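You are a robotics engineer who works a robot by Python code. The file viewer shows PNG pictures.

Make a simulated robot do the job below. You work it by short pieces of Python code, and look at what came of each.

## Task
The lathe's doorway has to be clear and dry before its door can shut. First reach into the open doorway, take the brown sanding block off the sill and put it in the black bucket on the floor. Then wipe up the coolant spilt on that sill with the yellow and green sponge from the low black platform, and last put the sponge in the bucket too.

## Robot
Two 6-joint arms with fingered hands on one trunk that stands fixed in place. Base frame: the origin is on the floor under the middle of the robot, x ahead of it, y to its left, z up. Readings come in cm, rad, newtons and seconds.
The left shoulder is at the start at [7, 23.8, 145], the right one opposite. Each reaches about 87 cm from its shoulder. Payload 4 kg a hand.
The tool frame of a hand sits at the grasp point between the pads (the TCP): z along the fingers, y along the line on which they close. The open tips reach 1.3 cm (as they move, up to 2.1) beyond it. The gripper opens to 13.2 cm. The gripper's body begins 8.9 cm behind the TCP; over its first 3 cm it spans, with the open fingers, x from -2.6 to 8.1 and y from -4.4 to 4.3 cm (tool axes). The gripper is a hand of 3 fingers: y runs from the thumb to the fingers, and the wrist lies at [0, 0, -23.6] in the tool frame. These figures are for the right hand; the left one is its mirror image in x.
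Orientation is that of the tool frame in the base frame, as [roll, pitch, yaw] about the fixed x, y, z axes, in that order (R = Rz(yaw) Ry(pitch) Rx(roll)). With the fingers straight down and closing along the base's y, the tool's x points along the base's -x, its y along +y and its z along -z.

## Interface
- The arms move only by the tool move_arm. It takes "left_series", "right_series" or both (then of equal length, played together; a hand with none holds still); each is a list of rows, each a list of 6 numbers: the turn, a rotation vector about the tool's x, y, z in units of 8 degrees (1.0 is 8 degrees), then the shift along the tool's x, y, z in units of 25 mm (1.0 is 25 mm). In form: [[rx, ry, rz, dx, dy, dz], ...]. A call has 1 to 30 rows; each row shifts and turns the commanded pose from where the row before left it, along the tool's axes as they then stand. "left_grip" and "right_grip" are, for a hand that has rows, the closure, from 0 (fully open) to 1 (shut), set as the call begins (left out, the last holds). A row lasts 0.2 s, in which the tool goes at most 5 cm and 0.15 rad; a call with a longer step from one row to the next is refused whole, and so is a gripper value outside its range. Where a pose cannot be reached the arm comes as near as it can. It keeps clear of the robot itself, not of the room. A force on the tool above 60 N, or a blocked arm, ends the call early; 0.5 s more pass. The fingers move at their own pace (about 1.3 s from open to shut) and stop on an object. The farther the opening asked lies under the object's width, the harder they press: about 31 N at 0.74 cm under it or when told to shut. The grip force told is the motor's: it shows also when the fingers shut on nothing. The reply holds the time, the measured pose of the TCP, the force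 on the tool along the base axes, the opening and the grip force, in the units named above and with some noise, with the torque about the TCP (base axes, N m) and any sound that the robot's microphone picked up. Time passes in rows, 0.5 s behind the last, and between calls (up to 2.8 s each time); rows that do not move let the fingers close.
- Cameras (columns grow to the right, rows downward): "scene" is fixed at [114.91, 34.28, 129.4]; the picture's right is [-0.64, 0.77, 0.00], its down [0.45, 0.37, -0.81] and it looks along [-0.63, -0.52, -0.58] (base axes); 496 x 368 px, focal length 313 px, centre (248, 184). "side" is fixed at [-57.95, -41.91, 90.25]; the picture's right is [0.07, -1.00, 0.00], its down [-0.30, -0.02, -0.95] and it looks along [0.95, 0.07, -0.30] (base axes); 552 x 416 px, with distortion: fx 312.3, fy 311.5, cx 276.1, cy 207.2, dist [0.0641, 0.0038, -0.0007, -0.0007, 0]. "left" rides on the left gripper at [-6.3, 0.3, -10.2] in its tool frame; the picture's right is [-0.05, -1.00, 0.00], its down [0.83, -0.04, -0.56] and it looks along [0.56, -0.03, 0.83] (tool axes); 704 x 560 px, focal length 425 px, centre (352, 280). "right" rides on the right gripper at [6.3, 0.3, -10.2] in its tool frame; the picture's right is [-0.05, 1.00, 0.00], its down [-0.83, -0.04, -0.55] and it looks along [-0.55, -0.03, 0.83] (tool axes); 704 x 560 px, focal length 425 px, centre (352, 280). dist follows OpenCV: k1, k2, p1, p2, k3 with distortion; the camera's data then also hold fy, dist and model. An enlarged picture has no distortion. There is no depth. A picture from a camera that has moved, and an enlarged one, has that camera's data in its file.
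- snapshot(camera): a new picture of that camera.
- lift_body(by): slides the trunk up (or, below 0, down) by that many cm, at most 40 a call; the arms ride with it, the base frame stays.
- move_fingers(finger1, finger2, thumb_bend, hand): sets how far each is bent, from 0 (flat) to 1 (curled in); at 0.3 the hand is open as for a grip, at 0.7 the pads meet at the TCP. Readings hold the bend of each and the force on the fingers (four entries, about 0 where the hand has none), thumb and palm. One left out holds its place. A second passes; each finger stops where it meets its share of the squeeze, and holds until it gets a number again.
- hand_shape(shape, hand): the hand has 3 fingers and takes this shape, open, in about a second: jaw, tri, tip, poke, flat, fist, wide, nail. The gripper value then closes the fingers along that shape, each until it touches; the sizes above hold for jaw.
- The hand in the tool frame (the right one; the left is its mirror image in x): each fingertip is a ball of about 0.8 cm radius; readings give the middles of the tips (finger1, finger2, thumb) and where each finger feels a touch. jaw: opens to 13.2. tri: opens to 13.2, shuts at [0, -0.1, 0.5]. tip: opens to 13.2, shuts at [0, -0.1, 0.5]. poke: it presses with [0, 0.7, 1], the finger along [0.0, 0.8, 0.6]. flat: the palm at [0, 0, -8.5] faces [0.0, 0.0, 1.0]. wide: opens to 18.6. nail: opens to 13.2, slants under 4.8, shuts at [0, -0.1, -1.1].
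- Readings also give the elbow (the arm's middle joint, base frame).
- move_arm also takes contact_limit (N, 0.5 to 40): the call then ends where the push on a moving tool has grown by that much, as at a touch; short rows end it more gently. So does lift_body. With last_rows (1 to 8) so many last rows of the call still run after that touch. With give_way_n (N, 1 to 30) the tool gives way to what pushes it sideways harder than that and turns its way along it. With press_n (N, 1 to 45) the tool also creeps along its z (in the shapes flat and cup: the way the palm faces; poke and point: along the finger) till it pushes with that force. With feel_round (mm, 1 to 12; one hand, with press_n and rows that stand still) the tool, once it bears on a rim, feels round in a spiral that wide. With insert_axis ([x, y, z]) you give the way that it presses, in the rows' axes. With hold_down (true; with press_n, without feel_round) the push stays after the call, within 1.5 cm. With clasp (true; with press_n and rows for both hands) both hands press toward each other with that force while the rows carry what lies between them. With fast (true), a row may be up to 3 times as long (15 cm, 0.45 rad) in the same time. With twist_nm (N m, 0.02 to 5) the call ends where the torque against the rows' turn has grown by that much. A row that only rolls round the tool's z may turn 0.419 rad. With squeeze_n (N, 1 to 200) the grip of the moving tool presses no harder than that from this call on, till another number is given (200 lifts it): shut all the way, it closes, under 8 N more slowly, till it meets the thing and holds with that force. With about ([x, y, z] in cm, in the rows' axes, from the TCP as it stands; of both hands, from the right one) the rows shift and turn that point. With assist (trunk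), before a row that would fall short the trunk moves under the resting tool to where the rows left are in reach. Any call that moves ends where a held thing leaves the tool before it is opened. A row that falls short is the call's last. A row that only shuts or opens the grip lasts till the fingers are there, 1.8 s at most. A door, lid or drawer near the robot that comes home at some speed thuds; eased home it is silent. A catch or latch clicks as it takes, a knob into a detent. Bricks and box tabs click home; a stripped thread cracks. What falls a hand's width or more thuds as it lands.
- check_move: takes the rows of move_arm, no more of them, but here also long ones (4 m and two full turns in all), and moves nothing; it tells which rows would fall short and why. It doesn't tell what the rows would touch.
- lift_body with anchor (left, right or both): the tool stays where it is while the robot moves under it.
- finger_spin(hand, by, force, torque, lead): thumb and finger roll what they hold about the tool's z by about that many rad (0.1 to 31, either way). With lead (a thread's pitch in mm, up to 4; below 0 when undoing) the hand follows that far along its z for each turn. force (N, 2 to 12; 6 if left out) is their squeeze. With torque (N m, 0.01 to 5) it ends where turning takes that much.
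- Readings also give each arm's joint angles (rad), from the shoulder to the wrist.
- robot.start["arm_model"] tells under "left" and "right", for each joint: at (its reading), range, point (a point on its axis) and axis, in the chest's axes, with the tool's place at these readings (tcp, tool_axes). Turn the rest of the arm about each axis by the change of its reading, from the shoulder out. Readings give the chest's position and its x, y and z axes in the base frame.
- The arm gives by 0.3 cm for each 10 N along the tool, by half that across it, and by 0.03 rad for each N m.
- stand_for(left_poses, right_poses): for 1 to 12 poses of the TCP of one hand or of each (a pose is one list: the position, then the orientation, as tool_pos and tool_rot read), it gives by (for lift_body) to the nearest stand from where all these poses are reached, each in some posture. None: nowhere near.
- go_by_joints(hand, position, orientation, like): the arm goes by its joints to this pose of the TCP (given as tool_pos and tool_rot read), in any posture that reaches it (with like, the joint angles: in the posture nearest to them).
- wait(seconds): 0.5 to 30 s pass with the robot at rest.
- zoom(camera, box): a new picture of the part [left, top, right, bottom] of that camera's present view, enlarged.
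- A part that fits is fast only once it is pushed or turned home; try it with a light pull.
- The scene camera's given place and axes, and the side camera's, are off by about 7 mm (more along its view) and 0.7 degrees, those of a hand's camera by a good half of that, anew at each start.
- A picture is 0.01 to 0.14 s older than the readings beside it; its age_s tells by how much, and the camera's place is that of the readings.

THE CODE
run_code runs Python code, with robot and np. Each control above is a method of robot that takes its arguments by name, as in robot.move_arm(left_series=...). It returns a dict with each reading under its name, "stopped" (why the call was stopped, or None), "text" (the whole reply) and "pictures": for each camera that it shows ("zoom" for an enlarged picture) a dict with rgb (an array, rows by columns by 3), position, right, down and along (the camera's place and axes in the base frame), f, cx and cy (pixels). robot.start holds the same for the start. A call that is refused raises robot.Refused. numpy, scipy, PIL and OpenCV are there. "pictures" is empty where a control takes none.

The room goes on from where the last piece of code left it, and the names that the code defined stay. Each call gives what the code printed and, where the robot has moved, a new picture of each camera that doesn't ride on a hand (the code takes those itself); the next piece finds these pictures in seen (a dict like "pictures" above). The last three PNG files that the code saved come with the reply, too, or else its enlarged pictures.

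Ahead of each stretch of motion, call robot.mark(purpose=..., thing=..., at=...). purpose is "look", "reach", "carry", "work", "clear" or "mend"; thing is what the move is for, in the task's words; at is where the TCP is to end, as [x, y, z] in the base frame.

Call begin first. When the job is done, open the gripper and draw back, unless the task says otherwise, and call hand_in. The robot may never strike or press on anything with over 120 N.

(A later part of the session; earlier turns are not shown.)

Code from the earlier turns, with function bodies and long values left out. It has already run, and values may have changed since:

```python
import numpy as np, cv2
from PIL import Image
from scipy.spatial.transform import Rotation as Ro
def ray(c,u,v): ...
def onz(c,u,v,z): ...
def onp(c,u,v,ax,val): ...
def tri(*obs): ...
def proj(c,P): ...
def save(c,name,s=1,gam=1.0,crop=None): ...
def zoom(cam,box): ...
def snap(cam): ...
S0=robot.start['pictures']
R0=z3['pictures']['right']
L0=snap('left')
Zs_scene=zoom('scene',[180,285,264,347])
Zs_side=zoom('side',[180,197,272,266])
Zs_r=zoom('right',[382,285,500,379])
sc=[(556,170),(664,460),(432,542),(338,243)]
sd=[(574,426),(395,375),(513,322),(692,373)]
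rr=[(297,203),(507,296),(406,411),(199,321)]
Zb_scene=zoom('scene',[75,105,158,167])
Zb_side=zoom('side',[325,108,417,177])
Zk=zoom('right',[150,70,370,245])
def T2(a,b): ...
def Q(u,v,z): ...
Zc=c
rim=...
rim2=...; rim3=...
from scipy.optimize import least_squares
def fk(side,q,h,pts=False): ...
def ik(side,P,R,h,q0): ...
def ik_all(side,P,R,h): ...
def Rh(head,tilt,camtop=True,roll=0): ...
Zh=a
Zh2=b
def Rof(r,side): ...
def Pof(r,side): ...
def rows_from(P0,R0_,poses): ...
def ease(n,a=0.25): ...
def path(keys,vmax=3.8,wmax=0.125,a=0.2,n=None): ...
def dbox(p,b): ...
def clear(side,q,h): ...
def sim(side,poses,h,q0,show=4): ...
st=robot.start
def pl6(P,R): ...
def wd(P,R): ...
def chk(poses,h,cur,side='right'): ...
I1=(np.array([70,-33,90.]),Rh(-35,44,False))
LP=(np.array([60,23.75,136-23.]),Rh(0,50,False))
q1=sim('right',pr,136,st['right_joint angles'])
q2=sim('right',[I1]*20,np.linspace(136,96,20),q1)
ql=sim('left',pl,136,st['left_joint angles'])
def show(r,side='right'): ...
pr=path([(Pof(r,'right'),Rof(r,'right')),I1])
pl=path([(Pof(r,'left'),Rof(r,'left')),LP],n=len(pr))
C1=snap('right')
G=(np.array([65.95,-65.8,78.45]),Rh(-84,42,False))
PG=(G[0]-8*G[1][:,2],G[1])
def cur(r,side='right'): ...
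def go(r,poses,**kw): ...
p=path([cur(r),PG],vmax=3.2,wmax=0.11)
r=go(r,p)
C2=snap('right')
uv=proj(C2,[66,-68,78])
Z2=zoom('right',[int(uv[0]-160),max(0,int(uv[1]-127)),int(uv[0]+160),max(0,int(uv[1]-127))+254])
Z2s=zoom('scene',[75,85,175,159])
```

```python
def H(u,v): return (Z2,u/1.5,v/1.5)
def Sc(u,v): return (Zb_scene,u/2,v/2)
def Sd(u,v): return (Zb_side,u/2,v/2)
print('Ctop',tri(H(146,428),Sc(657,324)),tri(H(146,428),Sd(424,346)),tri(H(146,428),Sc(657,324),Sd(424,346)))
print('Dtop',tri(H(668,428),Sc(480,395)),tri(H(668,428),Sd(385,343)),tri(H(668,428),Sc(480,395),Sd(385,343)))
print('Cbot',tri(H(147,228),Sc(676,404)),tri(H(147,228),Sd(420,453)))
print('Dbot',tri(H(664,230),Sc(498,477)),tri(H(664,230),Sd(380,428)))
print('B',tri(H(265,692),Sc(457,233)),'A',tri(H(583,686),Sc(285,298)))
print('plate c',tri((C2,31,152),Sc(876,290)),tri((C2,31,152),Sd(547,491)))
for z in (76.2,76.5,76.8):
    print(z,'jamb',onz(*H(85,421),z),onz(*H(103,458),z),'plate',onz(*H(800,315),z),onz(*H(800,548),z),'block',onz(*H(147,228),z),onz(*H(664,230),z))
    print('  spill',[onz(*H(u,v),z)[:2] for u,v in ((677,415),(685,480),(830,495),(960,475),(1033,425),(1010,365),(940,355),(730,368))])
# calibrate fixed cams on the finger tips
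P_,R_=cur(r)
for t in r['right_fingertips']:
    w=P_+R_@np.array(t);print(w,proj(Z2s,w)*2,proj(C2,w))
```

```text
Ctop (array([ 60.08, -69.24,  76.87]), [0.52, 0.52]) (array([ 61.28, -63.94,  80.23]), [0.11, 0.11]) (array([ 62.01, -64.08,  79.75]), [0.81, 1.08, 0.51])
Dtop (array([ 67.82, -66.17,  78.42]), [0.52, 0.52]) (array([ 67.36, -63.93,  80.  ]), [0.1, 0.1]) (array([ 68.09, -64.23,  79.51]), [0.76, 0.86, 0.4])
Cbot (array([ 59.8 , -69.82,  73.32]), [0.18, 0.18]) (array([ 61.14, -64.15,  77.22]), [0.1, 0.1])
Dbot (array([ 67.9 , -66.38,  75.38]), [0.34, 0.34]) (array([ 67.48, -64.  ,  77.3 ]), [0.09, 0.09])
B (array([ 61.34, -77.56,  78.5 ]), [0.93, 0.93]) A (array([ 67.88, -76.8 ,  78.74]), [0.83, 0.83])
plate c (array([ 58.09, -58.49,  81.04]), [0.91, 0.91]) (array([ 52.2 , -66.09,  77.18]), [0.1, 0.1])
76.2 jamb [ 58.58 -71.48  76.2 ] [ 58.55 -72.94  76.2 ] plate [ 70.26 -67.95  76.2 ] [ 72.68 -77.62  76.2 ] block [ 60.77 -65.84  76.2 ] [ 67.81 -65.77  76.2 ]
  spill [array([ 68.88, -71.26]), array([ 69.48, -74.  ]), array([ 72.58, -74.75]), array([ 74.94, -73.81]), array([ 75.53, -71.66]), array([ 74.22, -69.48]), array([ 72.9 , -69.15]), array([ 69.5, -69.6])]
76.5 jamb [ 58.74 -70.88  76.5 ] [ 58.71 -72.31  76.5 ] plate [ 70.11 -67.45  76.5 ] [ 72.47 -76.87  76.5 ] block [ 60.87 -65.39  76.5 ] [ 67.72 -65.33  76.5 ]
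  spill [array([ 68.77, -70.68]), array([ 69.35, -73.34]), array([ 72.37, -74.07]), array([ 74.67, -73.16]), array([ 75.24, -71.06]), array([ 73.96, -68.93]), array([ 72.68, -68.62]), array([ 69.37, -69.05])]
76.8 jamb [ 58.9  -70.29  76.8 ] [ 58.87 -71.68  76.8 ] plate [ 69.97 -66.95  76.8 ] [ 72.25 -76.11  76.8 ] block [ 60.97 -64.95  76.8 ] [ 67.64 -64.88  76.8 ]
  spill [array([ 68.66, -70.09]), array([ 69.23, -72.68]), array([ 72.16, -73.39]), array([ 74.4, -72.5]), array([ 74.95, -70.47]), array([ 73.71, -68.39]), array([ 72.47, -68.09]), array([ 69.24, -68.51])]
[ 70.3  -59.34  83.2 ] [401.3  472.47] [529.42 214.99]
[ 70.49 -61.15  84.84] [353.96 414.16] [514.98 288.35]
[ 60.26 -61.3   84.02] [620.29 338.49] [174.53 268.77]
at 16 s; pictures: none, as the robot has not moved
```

```python
Z2d=zoom('side',[310,85,402,154]);Z2t=zoom('scene',[90,103,173,165])
def overlay(c,pts,name,s=2,gam=0.55,rad=0.8,crop=None):
    im=(255*(c['rgb']/255.)**gam).astype(np.uint8);im=cv2.resize(im,None,fx=s,fy=s,interpolation=cv2.INTER_CUBIC)
    for w in pts:
        uv=(proj(c,w)+0.5)*s-0.5;d=(np.array(w)-c['position'])@c['along']
        if d>0: cv2.circle(im,(int(round(uv[0])),int(round(uv[1]))),max(1,int(round(c['f']*s*rad/d))),(255,0,0),1)
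    if crop: im=im[crop[1]:crop[3],crop[0]:crop[2]]
    Image.fromarray(im).save(name)
tipsW=[P_+R_@np.array(t) for t in r['right_fingertips']];r_pg=r
overlay(Z2d,tipsW,'a.png');overlay(Z2t,tipsW,'b.png');overlay(C2,tipsW,'c.png',s=2,crop=[200,200,1300,750])
for w in tipsW: print(proj(Z2d,w)*2,proj(Z2t,w)*2,proj(C2,w)*2-200)
for t in st['right_fingertips']: print('start R',proj(Zh,Pof(st,'right')+Rof(st,'right')@np.array(t))*2,proj(Zc,Pof(st,'right')+Rof(st,'right')@np.array(t))*2)
for t in st['left_fingertips']: print('start L',proj(Zh2,Pof(st,'left')+Rof(st,'left')@np.array(t))*2)
```

```text
[414.52 505.98] [305.49 350.66] [858.85 229.99]
[473.79 453.58] [248.84 280.89] [829.96 376.7 ]
[528.05 497.36] [567.55 190.33] [149.06 337.54]
start R [150.07 669.17] [832.96 435.85]
start R [182.21 679.02] [811.6  445.38]
start R [790.09 663.9 ] [613.7 393.3]
start L [723.48 641.67]
start L [740.69 616.01]
start L [278.57 498.18]
at 16 s; pictures: a.png, b.png, c.png
```

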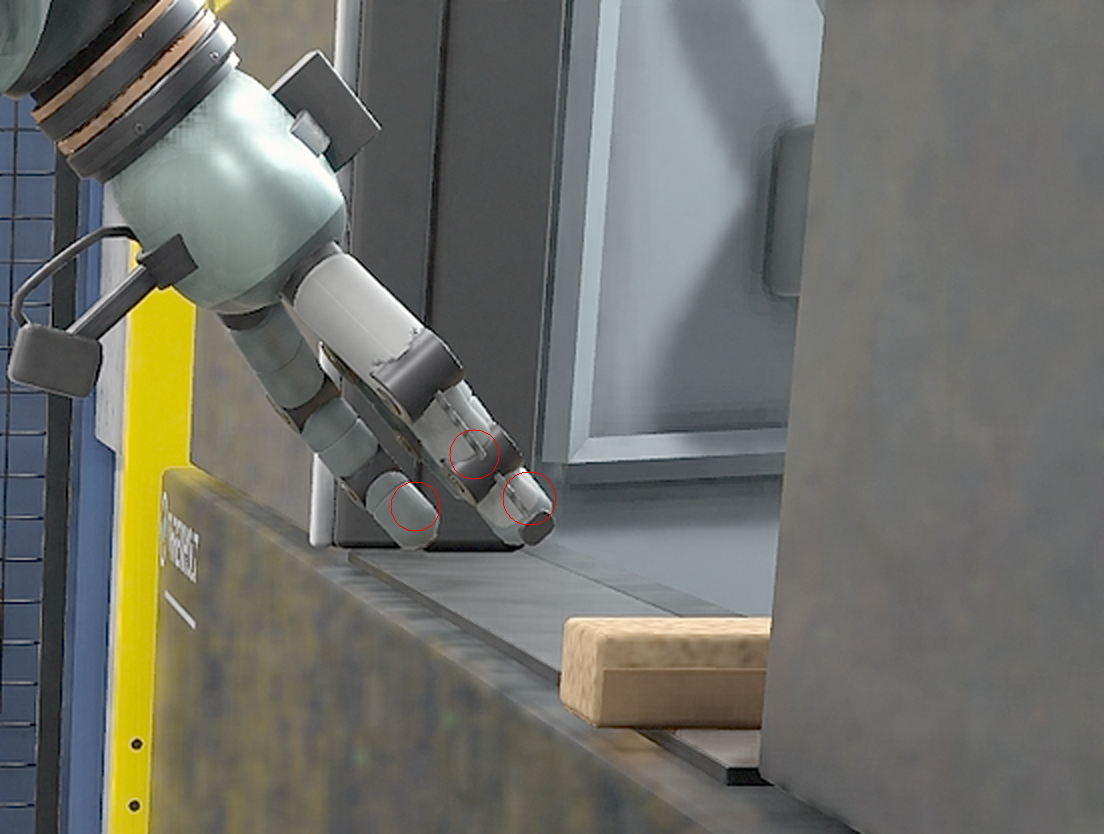

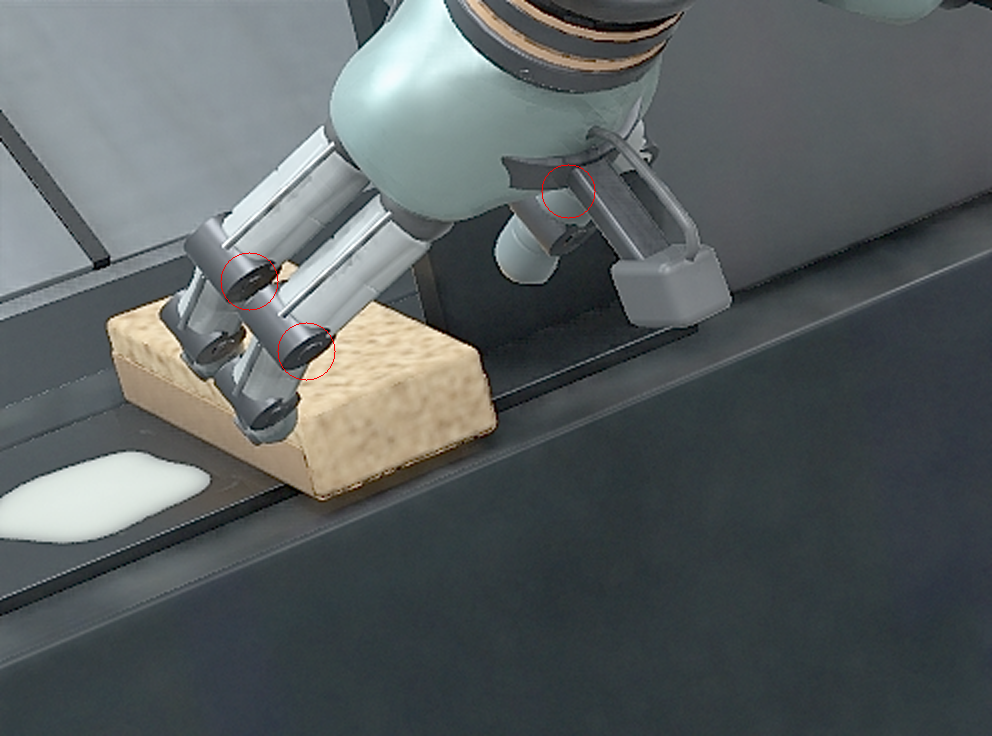

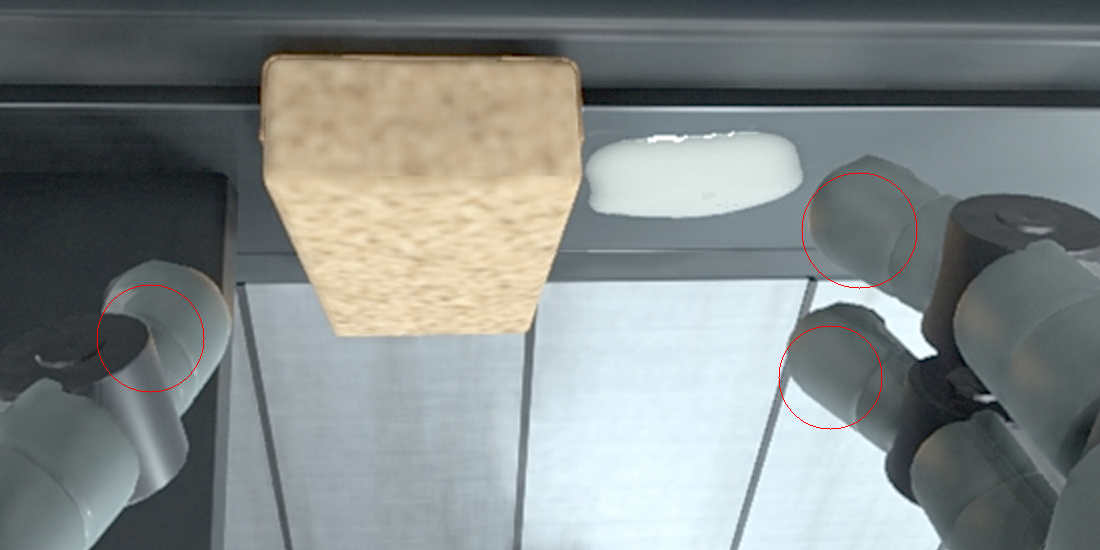

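```python
def corr(c,d):
    Rc=np.c_[c['right'],c['down'],c['along']];Rn=Rc@Ro.from_rotvec(d[3:]).as_matrix()
    o=dict(c);o['position']=np.array(c['position'])+Rc@d[:3];o['right'],o['down'],o['along']=Rn.T;return o
CI={'scene':0,'side':1,'right':2,'left':3}
known=[];free={}
def K(cam,c,u,v,P,s=1,sig=0.12): known.append((cam,c,(u+.5)/s-.5,(v+.5)/s-.5,np.array(P),sig))
def Fp(name,cam,c,u,v,s=1,sig=0.1): free.setdefault(name,[]).append((cam,c,(u+.5)/s-.5,(v+.5)/s-.5,sig))
K('side',Z2d,411,523,tipsW[0],2);K('side',Z2d,519,517,tipsW[2],2)
K('scene',Z2t,270,418,tipsW[0],2);K('scene',Z2t,525,254,tipsW[2],2)
for (u,v),w in zip(((868,213),(838,355),(168,321)),tipsW): K('right',C2,u+200,v+200,w,2,0.08)
sR=[Pof(st,'right')+Rof(st,'right')@np.array(t) for t in st['right_fingertips']];sL=[Pof(st,'left')+Rof(st,'left')@np.array(t) for t in st['left_fingertips']]
for (u,v),w in zip(((158,703),(190,710),(783,697)),sR): K('side',Zh,u,v,w,2,0.15)
for (u,v),w in zip(((801,463),(779,470),(583,423)),sR): K('scene',Zc,u,v,w,2,0.2)
K('scene',Zh2,668,659,sL[0],2,0.15);K('scene',Zh2,230,528,sL[2],2,0.15)
for i,(a,b,c) in enumerate(zip(sc,sd,rr)):
    Fp('sp%d'%i,'scene',Zs_scene,*a,2);Fp('sp%d'%i,'side',Zs_side,*b,2,0.15);Fp('sp%d'%i,'right',Zs_r,*c,1,0.2)
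for n,h,s_,d in (('Ctop',(146,428),(657,324),(424,346)),('Dtop',(668,428),(480,395),(385,343)),('Cbot',(147,228),(676,404),(420,453)),('Dbot',(664,230),(498,477),(380,428)),('B',(262,692),(457,233),None),('A',(585,686),(283,298),None)):
    Fp(n,'right',Z2,*h,1.5);Fp(n,'scene',Zb_scene,*s_,2,0.12)
    if d: Fp(n,'side',Zb_side,*d,2,0.12)
Fp('platec','right',C2,31,152);Fp('platec','scene',Zb_scene,876,290,2);Fp('platec','side',Zb_side,547,491,2)
Fp('bolt1','scene',S0['scene'],241,242,1,0.35);Fp('bolt1','side',S0['side'],254,266.5,1,0.35);Fp('bolt1','right',Zk,650,432,1,0.2);Fp('bolt1','left',L0,683,51,1,0.25)
Fp('bolt2','scene',S0['scene'],310.5,280,1,0.35);Fp('bolt2','side',S0['side'],167,265.5,1,0.35);Fp('bolt2','right',R0,530.5,191,1,0.25);Fp('bolt2','left',L0,471,47,1,0.25)
def BA():
    names=list(free);X0=np.array([tri(*[(c,u,v) for _,c,u,v,_ in free[n]])[0] for n in names])
    pri=np.array([[.5,.5,.9,.01,.01,.01]]*2+[[.3,.3,.45,.006,.006,.006]]*2)
    def res(x):
        D=x[:24].reshape(4,6);X=x[24:].reshape(-1,3);out=[(D/pri).ravel()]
        def e(cam,c,u,v,P,sig):
            cc=corr(c,D[CI[cam]]);return (proj(cc,P)-[u,v])/c['f']*((P-cc['position'])@cc['along'])/sig
        for k in known: out.append(e(*k))
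        for n,P in zip(names,X):
            for cam,c,u,v,sig in free[n]: out.append(e(cam,c,u,v,P,sig))
        return np.concatenate(out)
    s=least_squares(res,np.r_[np.zeros(24),X0.ravel()],loss='soft_l1')
    D=s.x[:24].reshape(4,6);X=dict(zip(names,s.x[24:].reshape(-1,3)))
    print('rms',np.sqrt((s.fun[24:]**2).mean()).round(2),'max',np.abs(s.fun[24:]).max().round(2));print(np.c_[D[:,:3],np.degrees(D[:,3:])])
    return D,X
D,X=BA()
for n in X: print(n,X[n])
def cc(cam,c): return corr(c,D[CI[cam]])
zs=X['platec'][2]
Z2c=cc('right',Z2)
print('jamb',onz(Z2c,85/1.5,421/1.5,zs),onz(Z2c,103/1.5,458/1.5,zs),'plate',onz(Z2c,800/1.5,315/1.5,zs),onz(Z2c,800/1.5,548/1.5,zs))
print('spill',[onz(Z2c,u/1.5,v/1.5,zs)[:2] for u,v in ((677,415),(685,480),(830,495),(960,475),(1033,425),(1010,365),(940,355),(730,368))])
print('spill scene',[onz(cc('scene',Zb_scene),u/2,v/2,zs)[:2] for u,v in ((390,456),(305,428),(200,458),(158,500),(250,520),(330,490))])
```

```text
rms 0.44 max 3.1
[[ 0.27 -0.36 -1.05  0.48  0.51  0.63]
 [ 0.22 -0.25 -0.86  0.06 -0.15  0.13]
 [-0.27  0.28 -0.17 -0.14  0.29 -0.05]
 [-0.16  0.09  0.16 -0.21 -0.31 -0.06]]
sp0 [ 69.99 -10.88  38.06]
sp1 [74.76 -2.8  38.03]
sp2 [80.32 -6.04 38.16]
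sp3 [ 75.53 -14.16  38.03]
Ctop [ 61.03 -64.04  80.47]
Dtop [ 67.15 -63.96  80.42]
Cbot [ 60.93 -64.19  77.63]
Dbot [ 67.26 -64.    77.72]
B [ 61.08 -74.92  80.46]
A [ 67.26 -74.62  80.53]
platec [ 51.97 -66.18  77.59]
bolt1 [ 44.36 -26.29  34.98]
bolt2 [43.27  6.15 35.08]
jamb [ 58.95 -69.41  77.59] [ 58.93 -70.75  77.59] plate [ 69.56 -66.14  77.59] [ 71.81 -74.98  77.59]
spill [array([ 68.32, -69.17]), array([ 68.88, -71.67]), array([ 71.71, -72.35]), array([ 73.85, -71.48]), array([ 74.37, -69.51]), array([ 73.16, -67.52]), array([ 71.97, -67.23]), array([ 68.87, -67.64])]
spill scene [array([ 68.39, -68.08]), array([ 69.  , -71.84]), array([ 72.06, -72.52]), array([ 74.25, -70.97]), array([ 73.19, -67.64]), array([ 70.71, -67.51])]
at 16 s; pictures: none, as the robot has not moved
```

```python
G=(np.array([64.2,-66.3,79.6]),Rh(-86,40,False));print(wd(*G))
mid=(G[0]-3.5*G[1][:,2],G[1])
p=path([cur(r),mid,G],vmax=1.6,wmax=0.05)
sim('right',p,96.2,r['right_joint angles'])
robot.mark(purpose='reach',thing='brown sanding block',at=[float(x) for x in G[0]])
r=go(r,p,contact_limit=6);show(r)
print([Pof(r,'right')+Rof(r,'right')@np.array(t) for t in r['right_fingertips']])
C3=snap('right');save(C3,'c.png',1,0.7)
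save(zoom('side',[325,105,417,174]),'a.png',2,0.55)
```

```text
(62.4, np.float64(97.7))
6 rows err 0.0 q [ 1.26  0.48  0.    0.61 -0.46 -1.54 -0.57] maxstep 0.05 [('hand-jamb', 3.9), ('hand-lathe', 6.2), ('hand-wall', 7.1), ('cam-lathe', 8.3)]
t 19.5 stop None P [64.22, -66.32, 79.39] rot [3.137, 0.7, 1.639] F [-0.8, -0.5, -0.3] T [-0.01, -0.02, -0.06] w 8.26 gf 0.1 ff [0.1, 0.1, 0.1, 0.0, 0.0, 0.1] tips [[1.2, 4.99, 0.44], [-1.25, 4.99, 0.44], [-0.01, -5.2, 0.45]] q [1.23, 0.483, 0.0, 0.665, -0.442, -1.557, -0.579] chest [0.29, -0.13, 96.15]
  >> ["right joints allow a turn about the tool's z of: [3.491, -2.443]"]
[array([ 69.16, -65.33,  78.3 ]), array([ 69.28, -67.2 ,  79.88]), array([ 59.06, -66.99,  79.03])]
at 20 s; pictures: scene, side, c.png, a.png
```

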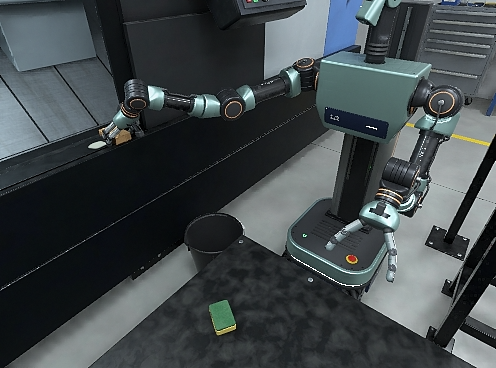

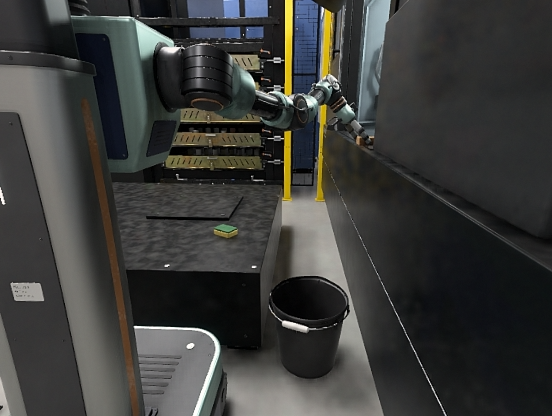

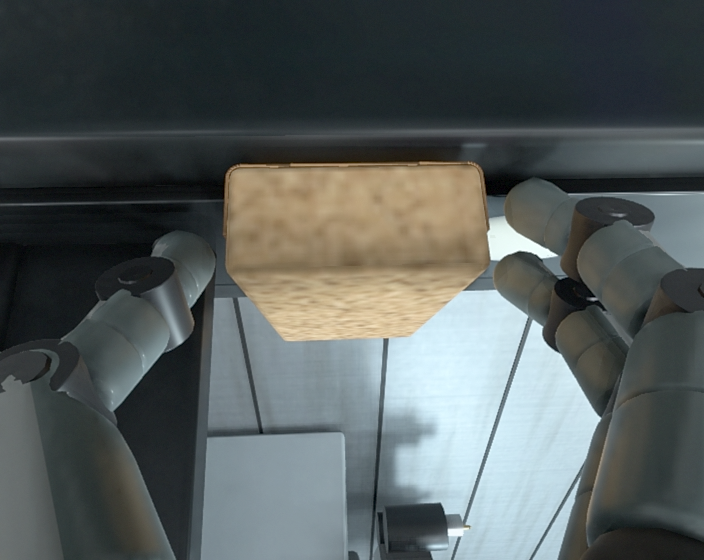

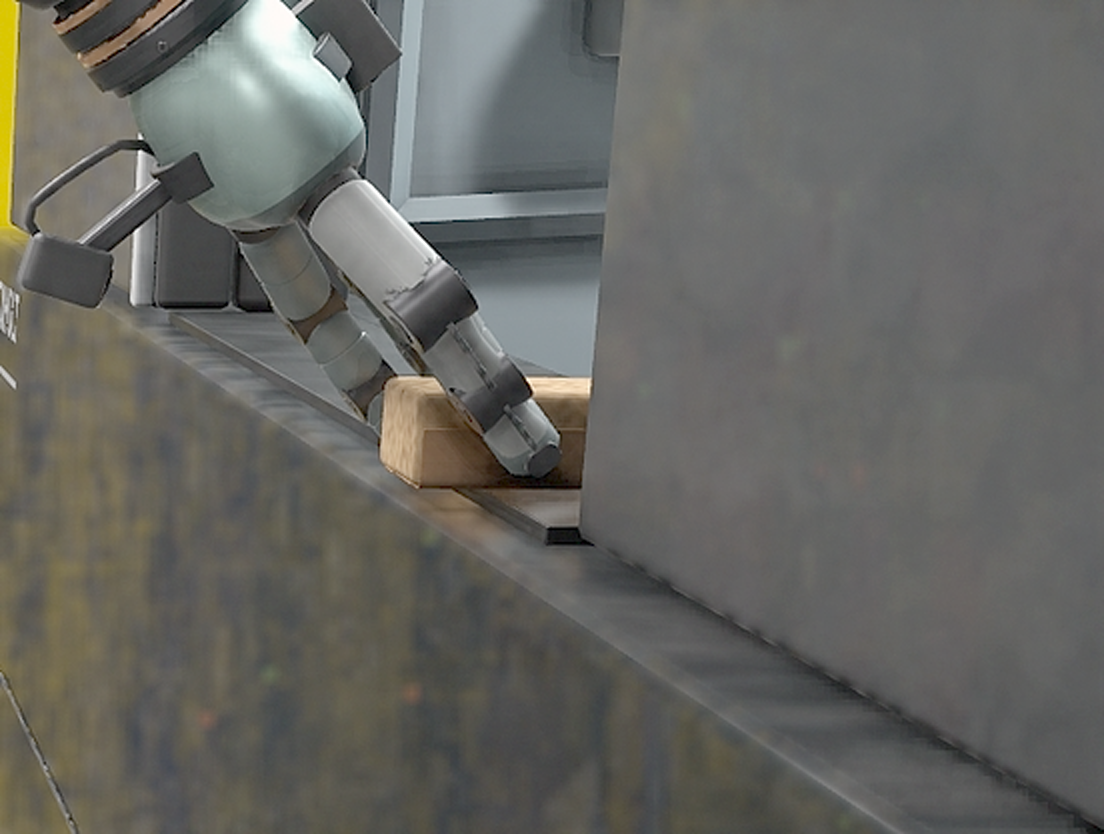

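```python
r=robot.move_arm(right_series=[[0]*6],right_grip=1.0,squeeze_n=18);show(r)
C4=snap('right');save(C4,'c.png',1,0.7)
```

```text
t 21.4 stop None P [64.19, -66.3, 79.38] rot [3.137, 0.7, 1.639] F [0.6, 0.1, 0.0] T [0.0, 0.01, 0.01] w 5.66 gf 18.4 ff [7.8, 8.3, 0.0, 0.0, 16.1, 0.1] tips [[1.25, 3.57, 0.49], [-1.23, 3.36, 0.54], [0.05, -3.91, 0.39]] q [1.229, 0.483, 0.0, 0.668, -0.442, -1.559, -0.581] chest [0.29, -0.12, 96.15]
  >> ["right joints allow a turn about the tool's z of: [3.491, -2.443]"]
at 21 s; pictures: scene, side, c.png
```

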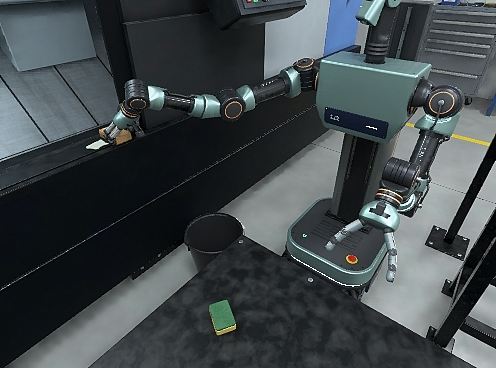

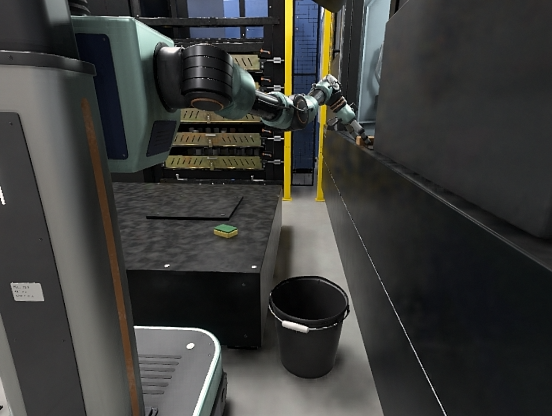

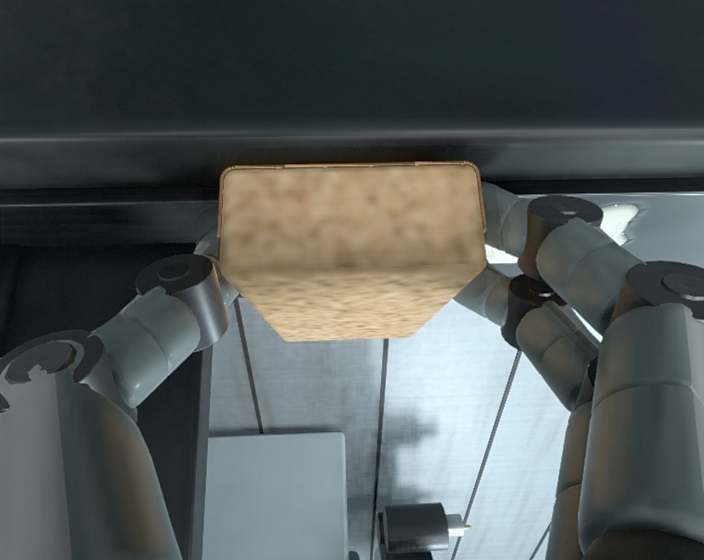

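```python
r_g=r
save(zoom('scene',[75,105,158,167]),'a.png',2,0.6)
# bucket with calibrated cameras
for z in (25,26,27,28):
    out=[]
    for c,pts,s in ((cc('right',Zk),rim,1),(cc('side',S0['side']),rim2,2),(cc('scene',S0['scene']),rim3,2)):
        p=np.array([onz(c,u/s,v/s,z) for u,v in pts])[:,:2];A=np.c_[2*p,np.ones(len(p))];s_=np.linalg.lstsq(A,(p**2).sum(1),rcond=None)[0]
        out.append(np.r_[s_[:2],np.sqrt(s_[2]+s_[0]**2+s_[1]**2)])
    print(z,*out)
bot=[(258,190),(275,130),(270,250),(310,305),(380,338),(450,330)]
p=np.array([onz(cc('right',Zk),u,v,0.8) for u,v in bot])[:,:2];A=np.c_[2*p,np.ones(len(p))];s_=np.linalg.lstsq(A,(p**2).sum(1),rcond=None)[0];print('bottom',s_[:2],np.sqrt(s_[2]+s_[0]**2+s_[1]**2))
print('platform corner',tri((cc('right',Zk),603,362),(cc('side',S0['side']),260,273),(cc('scene',S0['scene']),243.5,235.5)))
blk=np.array([[x,y,z] for x in (61.0,67.2) for y in (-64.05,-74.8) for z in (77.6,80.5)])
blkT=(blk-Pof(r,'right'))@Rof(r,'right');print(blkT)
```

```text
25 [ 40.71 -46.75  14.19] [ 42.34 -46.52  13.95] [ 39.87 -47.36  14.16]
26 [ 40.36 -46.49  14.02] [ 40.8  -46.45  13.74] [ 40.59 -46.58  14.02]
27 [ 40.02 -46.23  13.86] [ 39.27 -46.39  13.52] [ 41.3  -45.8   13.89]
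28 [ 39.67 -45.97  13.69] [ 37.73 -46.32  13.31] [ 42.02 -45.02  13.75]
bottom [ 40.17 -46.31] 10.092693715770384
platform corner (array([ 40.25, -28.68,  34.47]), [0.2, 0.35, 0.42])
[[ 3.03 -3.03 -0.24]
 [ 1.16 -3.02 -2.46]
 [-5.17 -3.79  6.67]
 [-7.04 -3.78  4.45]
 [ 2.71  3.16  0.06]
 [ 0.84  3.17 -2.16]
 [-5.5   2.39  6.97]
 [-7.36  2.4   4.75]]
at 21 s; pictures: a.png
```

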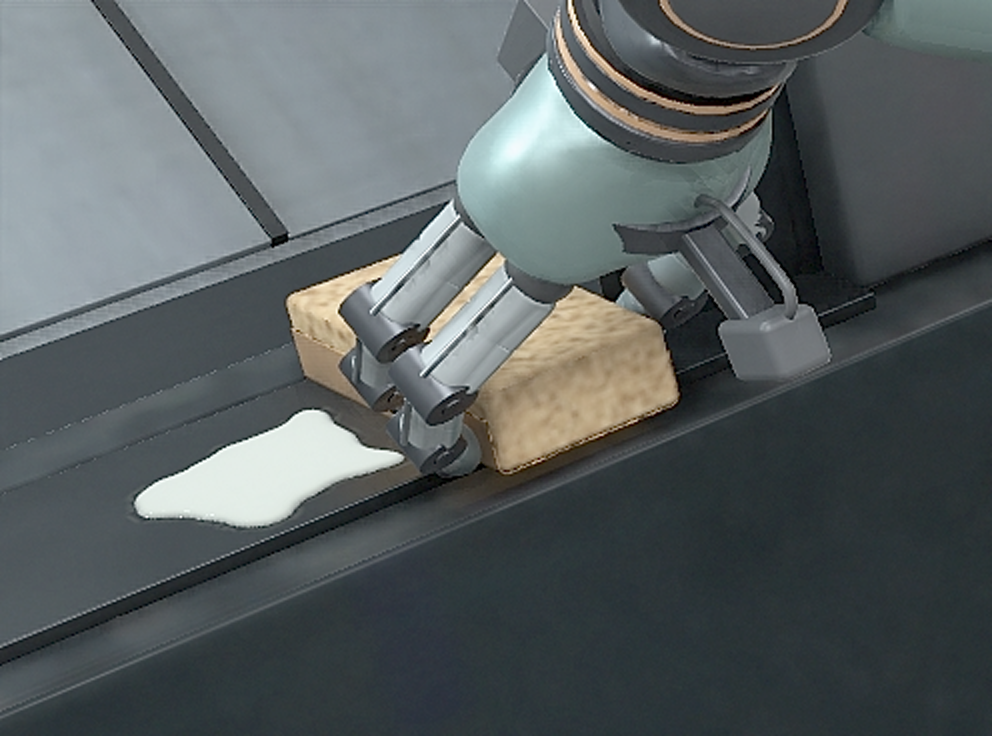

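```python
BK=np.array([40.5,-46.5])
BOX={'panel':([-30,-70,108],[29,-39.5,170]),'lathe':([-150,-200,0],[250,-62.5,77.6]),'wall':([-150,-75,77],[52.2,-67,200]),'jamb':([52,-70.8,77],[59.2,-69,200]),'platform':([40,-28.9,0],[200,100,34.8])}
def held(poses,ptsT):
    w={}
    for p_,R__ in poses:
        W=p_+ptsT@R__.T
        for bn,b in BOX.items(): w.setdefault(bn,[]).append(dbox(W,b).min())
    return {k:np.round(v,1) for k,v in w.items() if min(v)<8}
P0,R0_=cur(r)
RB=Rh(-90,4,False)
OB=(np.array([40.5,-46.3,37.]),RB)
keys=[(P0,R0_),(P0+[0.1,0.6,2.2],R0_),(P0+[0,7,4],R0_),(np.array([60,-49.5,81.]),Rh(-86,38,False)),(np.array([46,-46.5,62.]),Rh(-88,16,False)),OB]
p=path(keys,vmax=3.4,wmax=0.1,a=0.2)
q=sim('right',p,96.2,r['right_joint angles'],6);print(held(p,blkT))
IB=(np.array([40.5,-46.3,8.]),RB)
q=sim('right',[(OB[0]-[0,0,d],RB) for d in np.linspace(0,25,10)],96.2-np.linspace(0,25,10),q,6)
q=sim('right',[IB],71.2,q,6)
print(robot.check_move(right_series=rows_from(P0,R0_,p))['text'])
```

```text
24 rows err 4.99 q [ 0.01  0.53  0.    1.36  0.47 -1.39 -0.09] maxstep 0.51 [('hand-jamb', 5.5), ('hand-lathe', 6.0), ('cam-lathe', 8.3), ('hand-wall', 8.9), ('upper-panel', 10.0), ('upper-lathe', 11.0)]
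{'lathe': array([1. , 2.3, 3.2, 3.9, 3.8, 3.1, 4.1, 5. , 5.6, 6. , 6.5, 7. , 7.3, 7.6, 7.7, 7.8, 8. , 8.1, 8.2, 8.3, 8.4, 8.4, 8.5, 8.5]), 'jamb': array([ 4.3,  3.8,  2.5,  1.8,  3.6,  7. , 10. , 11.3, 12. , 12.6, 13.7, 15.5, 18. , 20.8, 23.7, 26.6, 29.6, 32.8, 36.1, 39.1, 41.5, 43.4, 44.7, 45.5])}
10 rows err 0.0 q [ 0.01  0.53  0.    1.36  0.47 -1.39 -0.09] maxstep 0.0 [('cam-bucket', 2.6), ('hand-bucket', 6.7), ('fore-bucket', 7.2), ('cam-platform', 7.7), ('fore-platform', 10.1), ('hand-platform', 11.0)]
1 rows err 0.0 q [ 0.05  0.47  0.    1.2   0.42 -1.28 -0.15] maxstep 0.17 [('cam-bucket', 2.1), ('fore-bucket', 4.3), ('hand-bucket', 6.2), ('cam-platform', 7.7), ('fore-platform', 9.8), ('hand-platform', 11.0)]
right hand would fall short: row 7, 8, 9, 10, 11, 12, 13, 14 (row 7: joint 5 at its end (1 is at the shoulder); short by 0.4 cm and 0.0 rad; another posture of the arm reaches the last pose; with assist the robot looks for a place from which the rows are in reach)
right fingertips at the last pose, as now bent (base frame): [[44.0, -45.1, 36.5], [43.9, -47.5, 36.6], [36.6, -46.2, 36.7]]
at 21 s; pictures: scene, side
```

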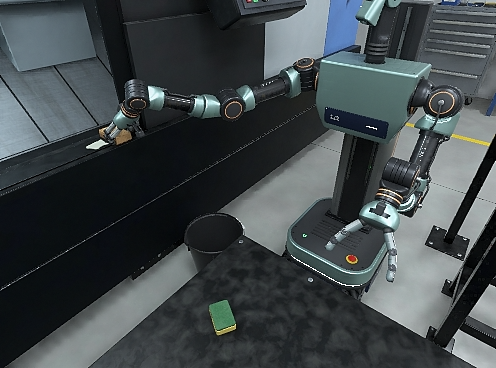

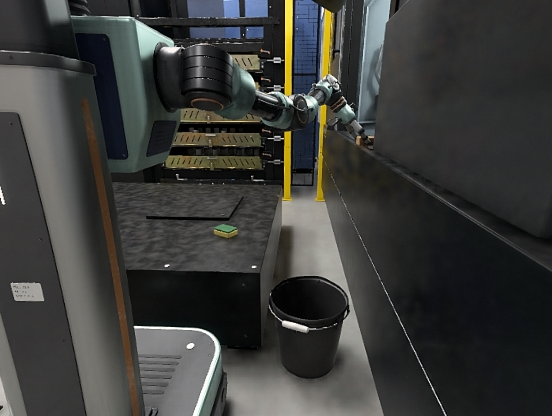

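```python
keys=[(P0,R0_),(P0+[0.2,0.6,2.2],R0_),(P0+[0.8,7,3.8],Rh(-84,42,False)),(np.array([65,-50,81.]),Rh(-78,44,False)),(np.array([61,-47,66.]),Rh(-78,34,False)),(np.array([50,-46.4,48.]),Rh(-85,14,False)),OB]
p=path(keys,vmax=3.6,wmax=0.1,a=0.18)
q=sim('right',p,96.2,r['right_joint angles'],6);print(held(p,blkT))
print(robot.check_move(right_series=rows_from(P0,R0_,p))['text'])
q=np.array(r['right_joint angles'])
for a_,b_ in p:
    q,e=ik('right',a_,b_,96.2,q);print(a_,q)
```

```text
23 rows err 0.0 q [ 0.01  0.53  0.    1.36  0.47 -1.39 -0.09] maxstep 0.15 [('hand-jamb', 5.6), ('hand-lathe', 6.1), ('cam-lathe', 8.4), ('hand-wall', 8.9), ('upper-panel', 10.0), ('fore-lathe', 12.3)]
{'lathe': array([1.1, 2.4, 3.4, 4.1, 3.8, 3.6, 4.2, 4.9, 5.7, 6.2, 6.5, 6.7, 6.9, 7.1, 7.3, 7.6, 7.8, 8. , 8.2, 8.3, 8.4, 8.5, 8.5]), 'jamb': array([ 4.3,  3.8,  2.7,  3. ,  5.7,  9.1, 11. , 11.9, 12.5, 13.9, 16.2, 18.7, 21.5, 24.5, 27.5, 30.6, 33.9, 36.8, 39.7, 41.9, 43.6, 44.8, 45.5])}
every row is in reach
right fingertips at the last pose, as now bent (base frame): [[44.0, -45.1, 36.5], [43.9, -47.5, 36.6], [36.6, -46.3, 36.6]]
[ 64.27 -66.14  80.47] [ 1.27  0.48  0.    0.62 -0.46 -1.55 -0.58]
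[ 64.43 -65.5   81.76] [ 1.28  0.46  0.    0.64 -0.48 -1.58 -0.59]
[ 64.73 -63.26  82.67] [ 1.24  0.43  0.    0.74 -0.49 -1.64 -0.61]
[ 64.99 -59.39  83.18] [ 1.18  0.38  0.    0.9  -0.52 -1.73 -0.61]
[ 65.   -55.5   82.82] [ 1.1   0.32  0.    1.05 -0.54 -1.8  -0.63]
[ 65.   -51.72  81.9 ] [ 1.03  0.26  0.    1.16 -0.58 -1.84 -0.65]
[ 64.98 -49.73  80.67] [ 0.98  0.22  0.    1.22 -0.6  -1.84 -0.65]
[ 64.56 -48.73  78.25] [ 0.94  0.22  0.    1.24 -0.56 -1.85 -0.62]
[ 63.7  -47.96  74.73] [ 0.86  0.22  0.    1.28 -0.51 -1.85 -0.58]
[ 62.58 -47.41  70.76] [ 0.78  0.23  0.    1.32 -0.45 -1.84 -0.54]
[ 61.36 -47.06  67.  ] [ 0.7   0.25  0.    1.35 -0.39 -1.82 -0.49]
[ 60.11 -46.88  63.83] [ 0.64  0.27  0.    1.36 -0.31 -1.81 -0.44]
[ 58.57 -46.74  60.75] [ 0.58  0.29  0.    1.37 -0.23 -1.8  -0.39]
[ 56.79 -46.63  57.73] [ 0.51  0.33  0.    1.39 -0.14 -1.79 -0.34]
[ 54.84 -46.53  54.76] [ 0.44  0.36  0.    1.41 -0.04 -1.77 -0.29]
[ 52.8  -46.47  51.85] [ 0.37  0.39  0.    1.42  0.05 -1.73 -0.24]
[ 50.74 -46.41  49.01] [ 0.31  0.43  0.    1.42  0.15 -1.69 -0.2 ]
[ 48.67 -46.38  46.24] [ 0.24  0.45  0.    1.41  0.23 -1.64 -0.16]
[ 46.49 -46.34  43.54] [ 0.17  0.48  0.    1.41  0.3  -1.57 -0.13]
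[ 44.2  -46.32  40.92] [ 0.1   0.5   0.    1.4   0.37 -1.51 -0.11]
[ 42.41 -46.3   38.98] [ 0.05  0.52  0.    1.38  0.42 -1.45 -0.1 ]
[ 41.17 -46.3   37.68] [ 0.02  0.52  0.    1.37  0.45 -1.41 -0.09]
[ 40.5 -46.3  37. ] [ 0.01  0.53  0.    1.36  0.47 -1.39 -0.09]
at 21 s; pictures: scene, side
```

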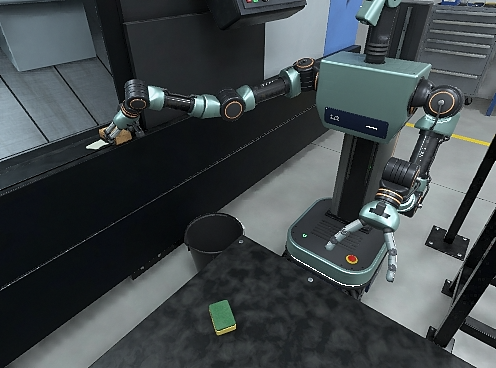

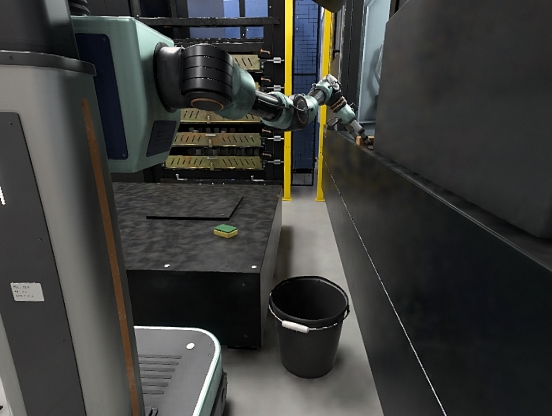

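```python
robot.mark(purpose='carry',thing='brown sanding block',at=[40.5,-46.3,8.0])
r=go(r,p);show(r)
C5=snap('right');save(C5,'c.png',1,0.6)
Zsp=zoom('scene',[75,105,158,167]);save(Zsp,'a.png',2,0.6)
save(zoom('side',[240,190,380,380]),'b.png',2,0.6)
```

```text
t 26.4 stop None P [40.59, -46.3, 37.05] rot [3.141, 0.073, 1.572] F [-0.9, -0.4, -1.4] T [-0.04, 0.01, -0.01] w 5.65 gf 18.2 ff [7.8, 8.1, 0.1, 0.0, 16.1, 0.1] tips [[1.25, 3.57, 0.49], [-1.23, 3.36, 0.54], [0.05, -3.91, 0.39]] q [0.0, 0.532, 0.0, 1.379, 0.468, -1.396, -0.087] chest [0.2, -0.06, 96.08]
  >> ["right joints allow a turn about the tool's z of: [2.967, -2.793]"]
at 26 s; pictures: scene, side, c.png, a.png, b.png
```

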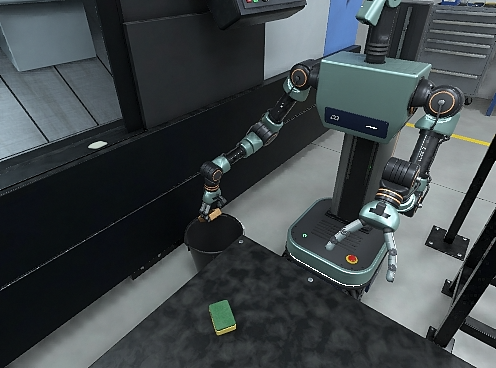

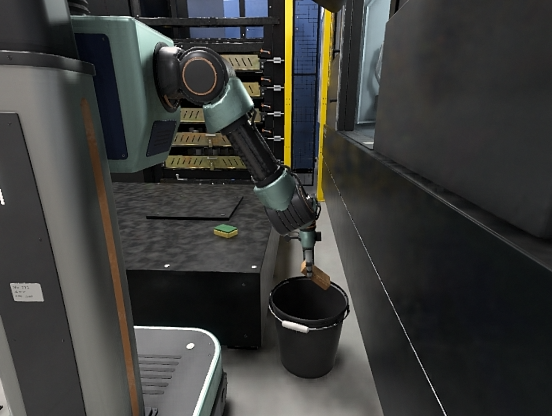

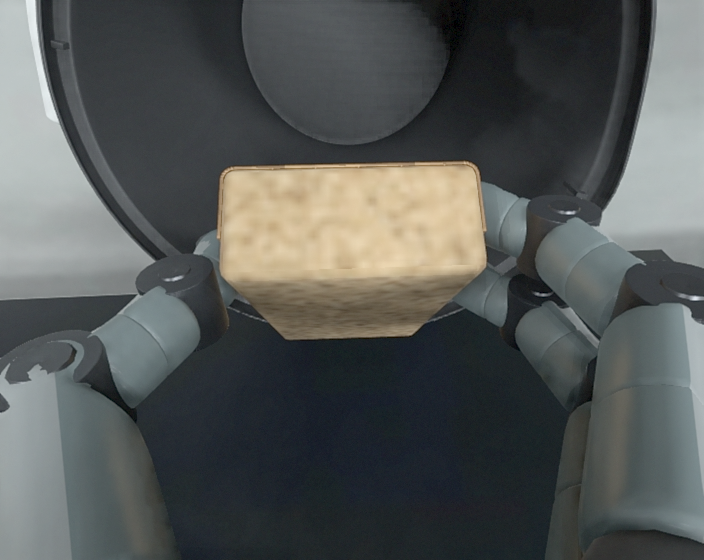

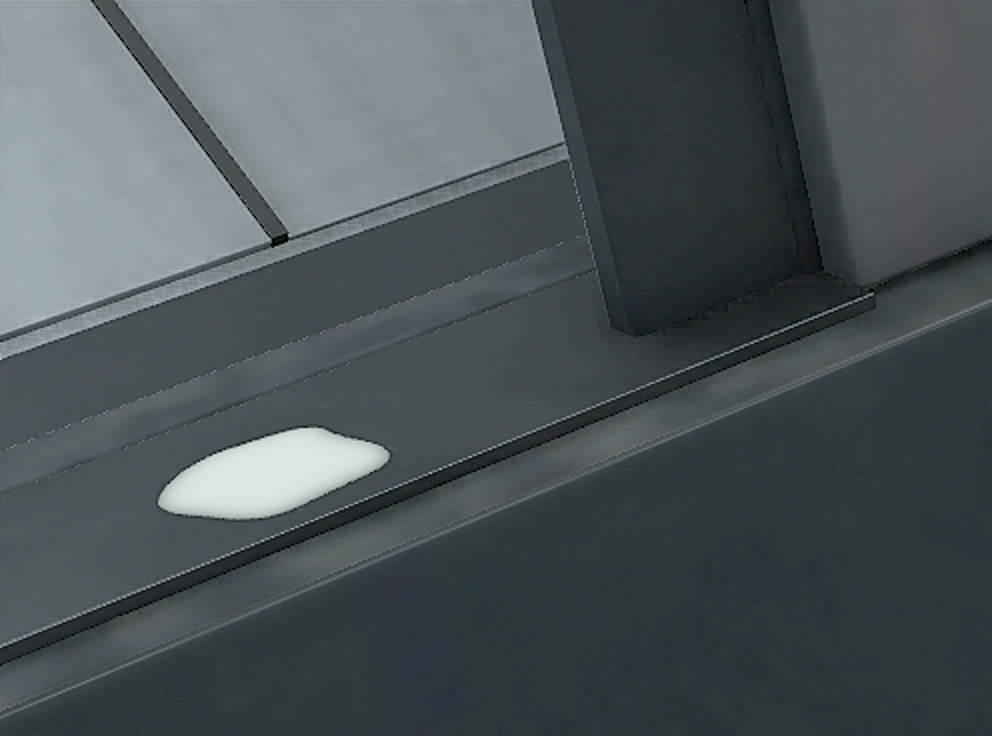

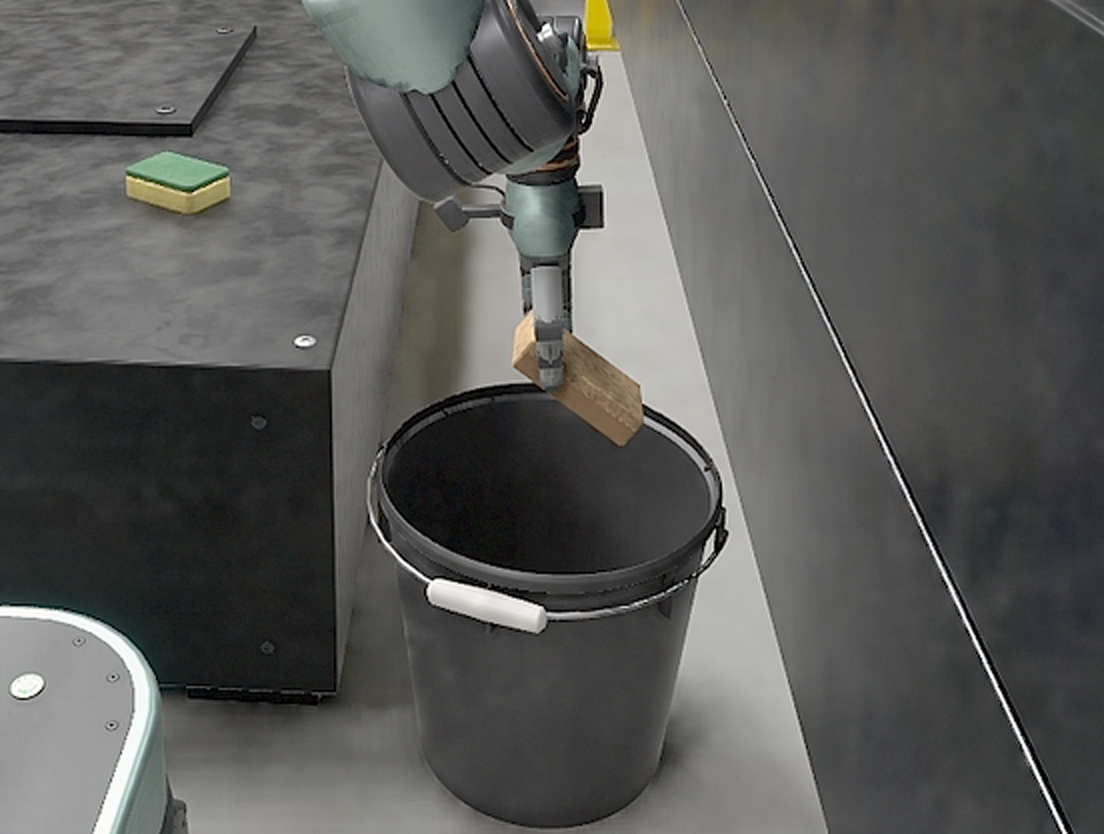

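```python
c=cc('right',C5)
bot=[(242,20),(252,80),(290,128),(345,145),(400,130),(440,85)]
for zb in (0.5,1.5):
    p_=np.array([onz(c,u,v,zb) for u,v in bot])[:,:2];A=np.c_[2*p_,np.ones(len(p_))];s_=np.linalg.lstsq(A,(p_**2).sum(1),rcond=None)[0];print('bottom',s_[:2],np.sqrt(s_[2]+s_[0]**2+s_[1]**2))
print('block lowest below TCP',(blkT@Rof(r,'right').T)[:,2].min())
assert np.linalg.norm(s_[:2]-BK)<1.2
r=robot.lift_body(by=-26);show(r)
if r['stopped'] is None:
    P_,R_=cur(r)
    r=go(r,[(P_-[0,0,d],R_) for d in np.arange(0.5,5.1,0.5)],contact_limit=3);show(r)
C6=snap('right');save(C6,'c.png',1,0.6)
```

```text
bottom [ 40.22 -46.68] 10.172521531535732
bottom [ 40.23 -46.52] 9.954590404933347
block lowest below TCP -6.546906201527133
t 29.8 stop None P [40.47, -46.25, 11.3] rot [3.141, 0.073, 1.572] F [0.0, 0.7, -0.6] T [0.0, 0.0, 0.02] w 5.65 gf 18.3 ff [7.9, 8.1, 0.0, 0.0, 15.9, 0.1] tips [[1.25, 3.57, 0.49], [-1.23, 3.36, 0.54], [0.05, -3.91, 0.39]] q [-0.003, 0.538, 0.0, 1.395, 0.471, -1.407, -0.082] chest [0.13, -0.03, 70.02]
t 32.3 stop None P [40.67, -46.27, 6.32] rot [3.141, 0.077, 1.574] F [-0.7, 0.6, 2.8] T [-0.11, -0.06, 0.0] w 5.65 gf 18.1 ff [7.8, 8.8, 0.0, 0.0, 17.0, 0.0] tips [[1.25, 3.57, 0.49], [-1.23, 3.36, 0.54], [0.05, -3.91, 0.39]] q [0.058, 0.457, 0.0, 1.183, 0.401, -1.267, -0.154] chest [0.19, -0.06, 69.96]
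  >> ["right joints allow a turn about the tool's z of: [3.142, -2.793]"]
at 32 s; pictures: scene, side, c.png
```

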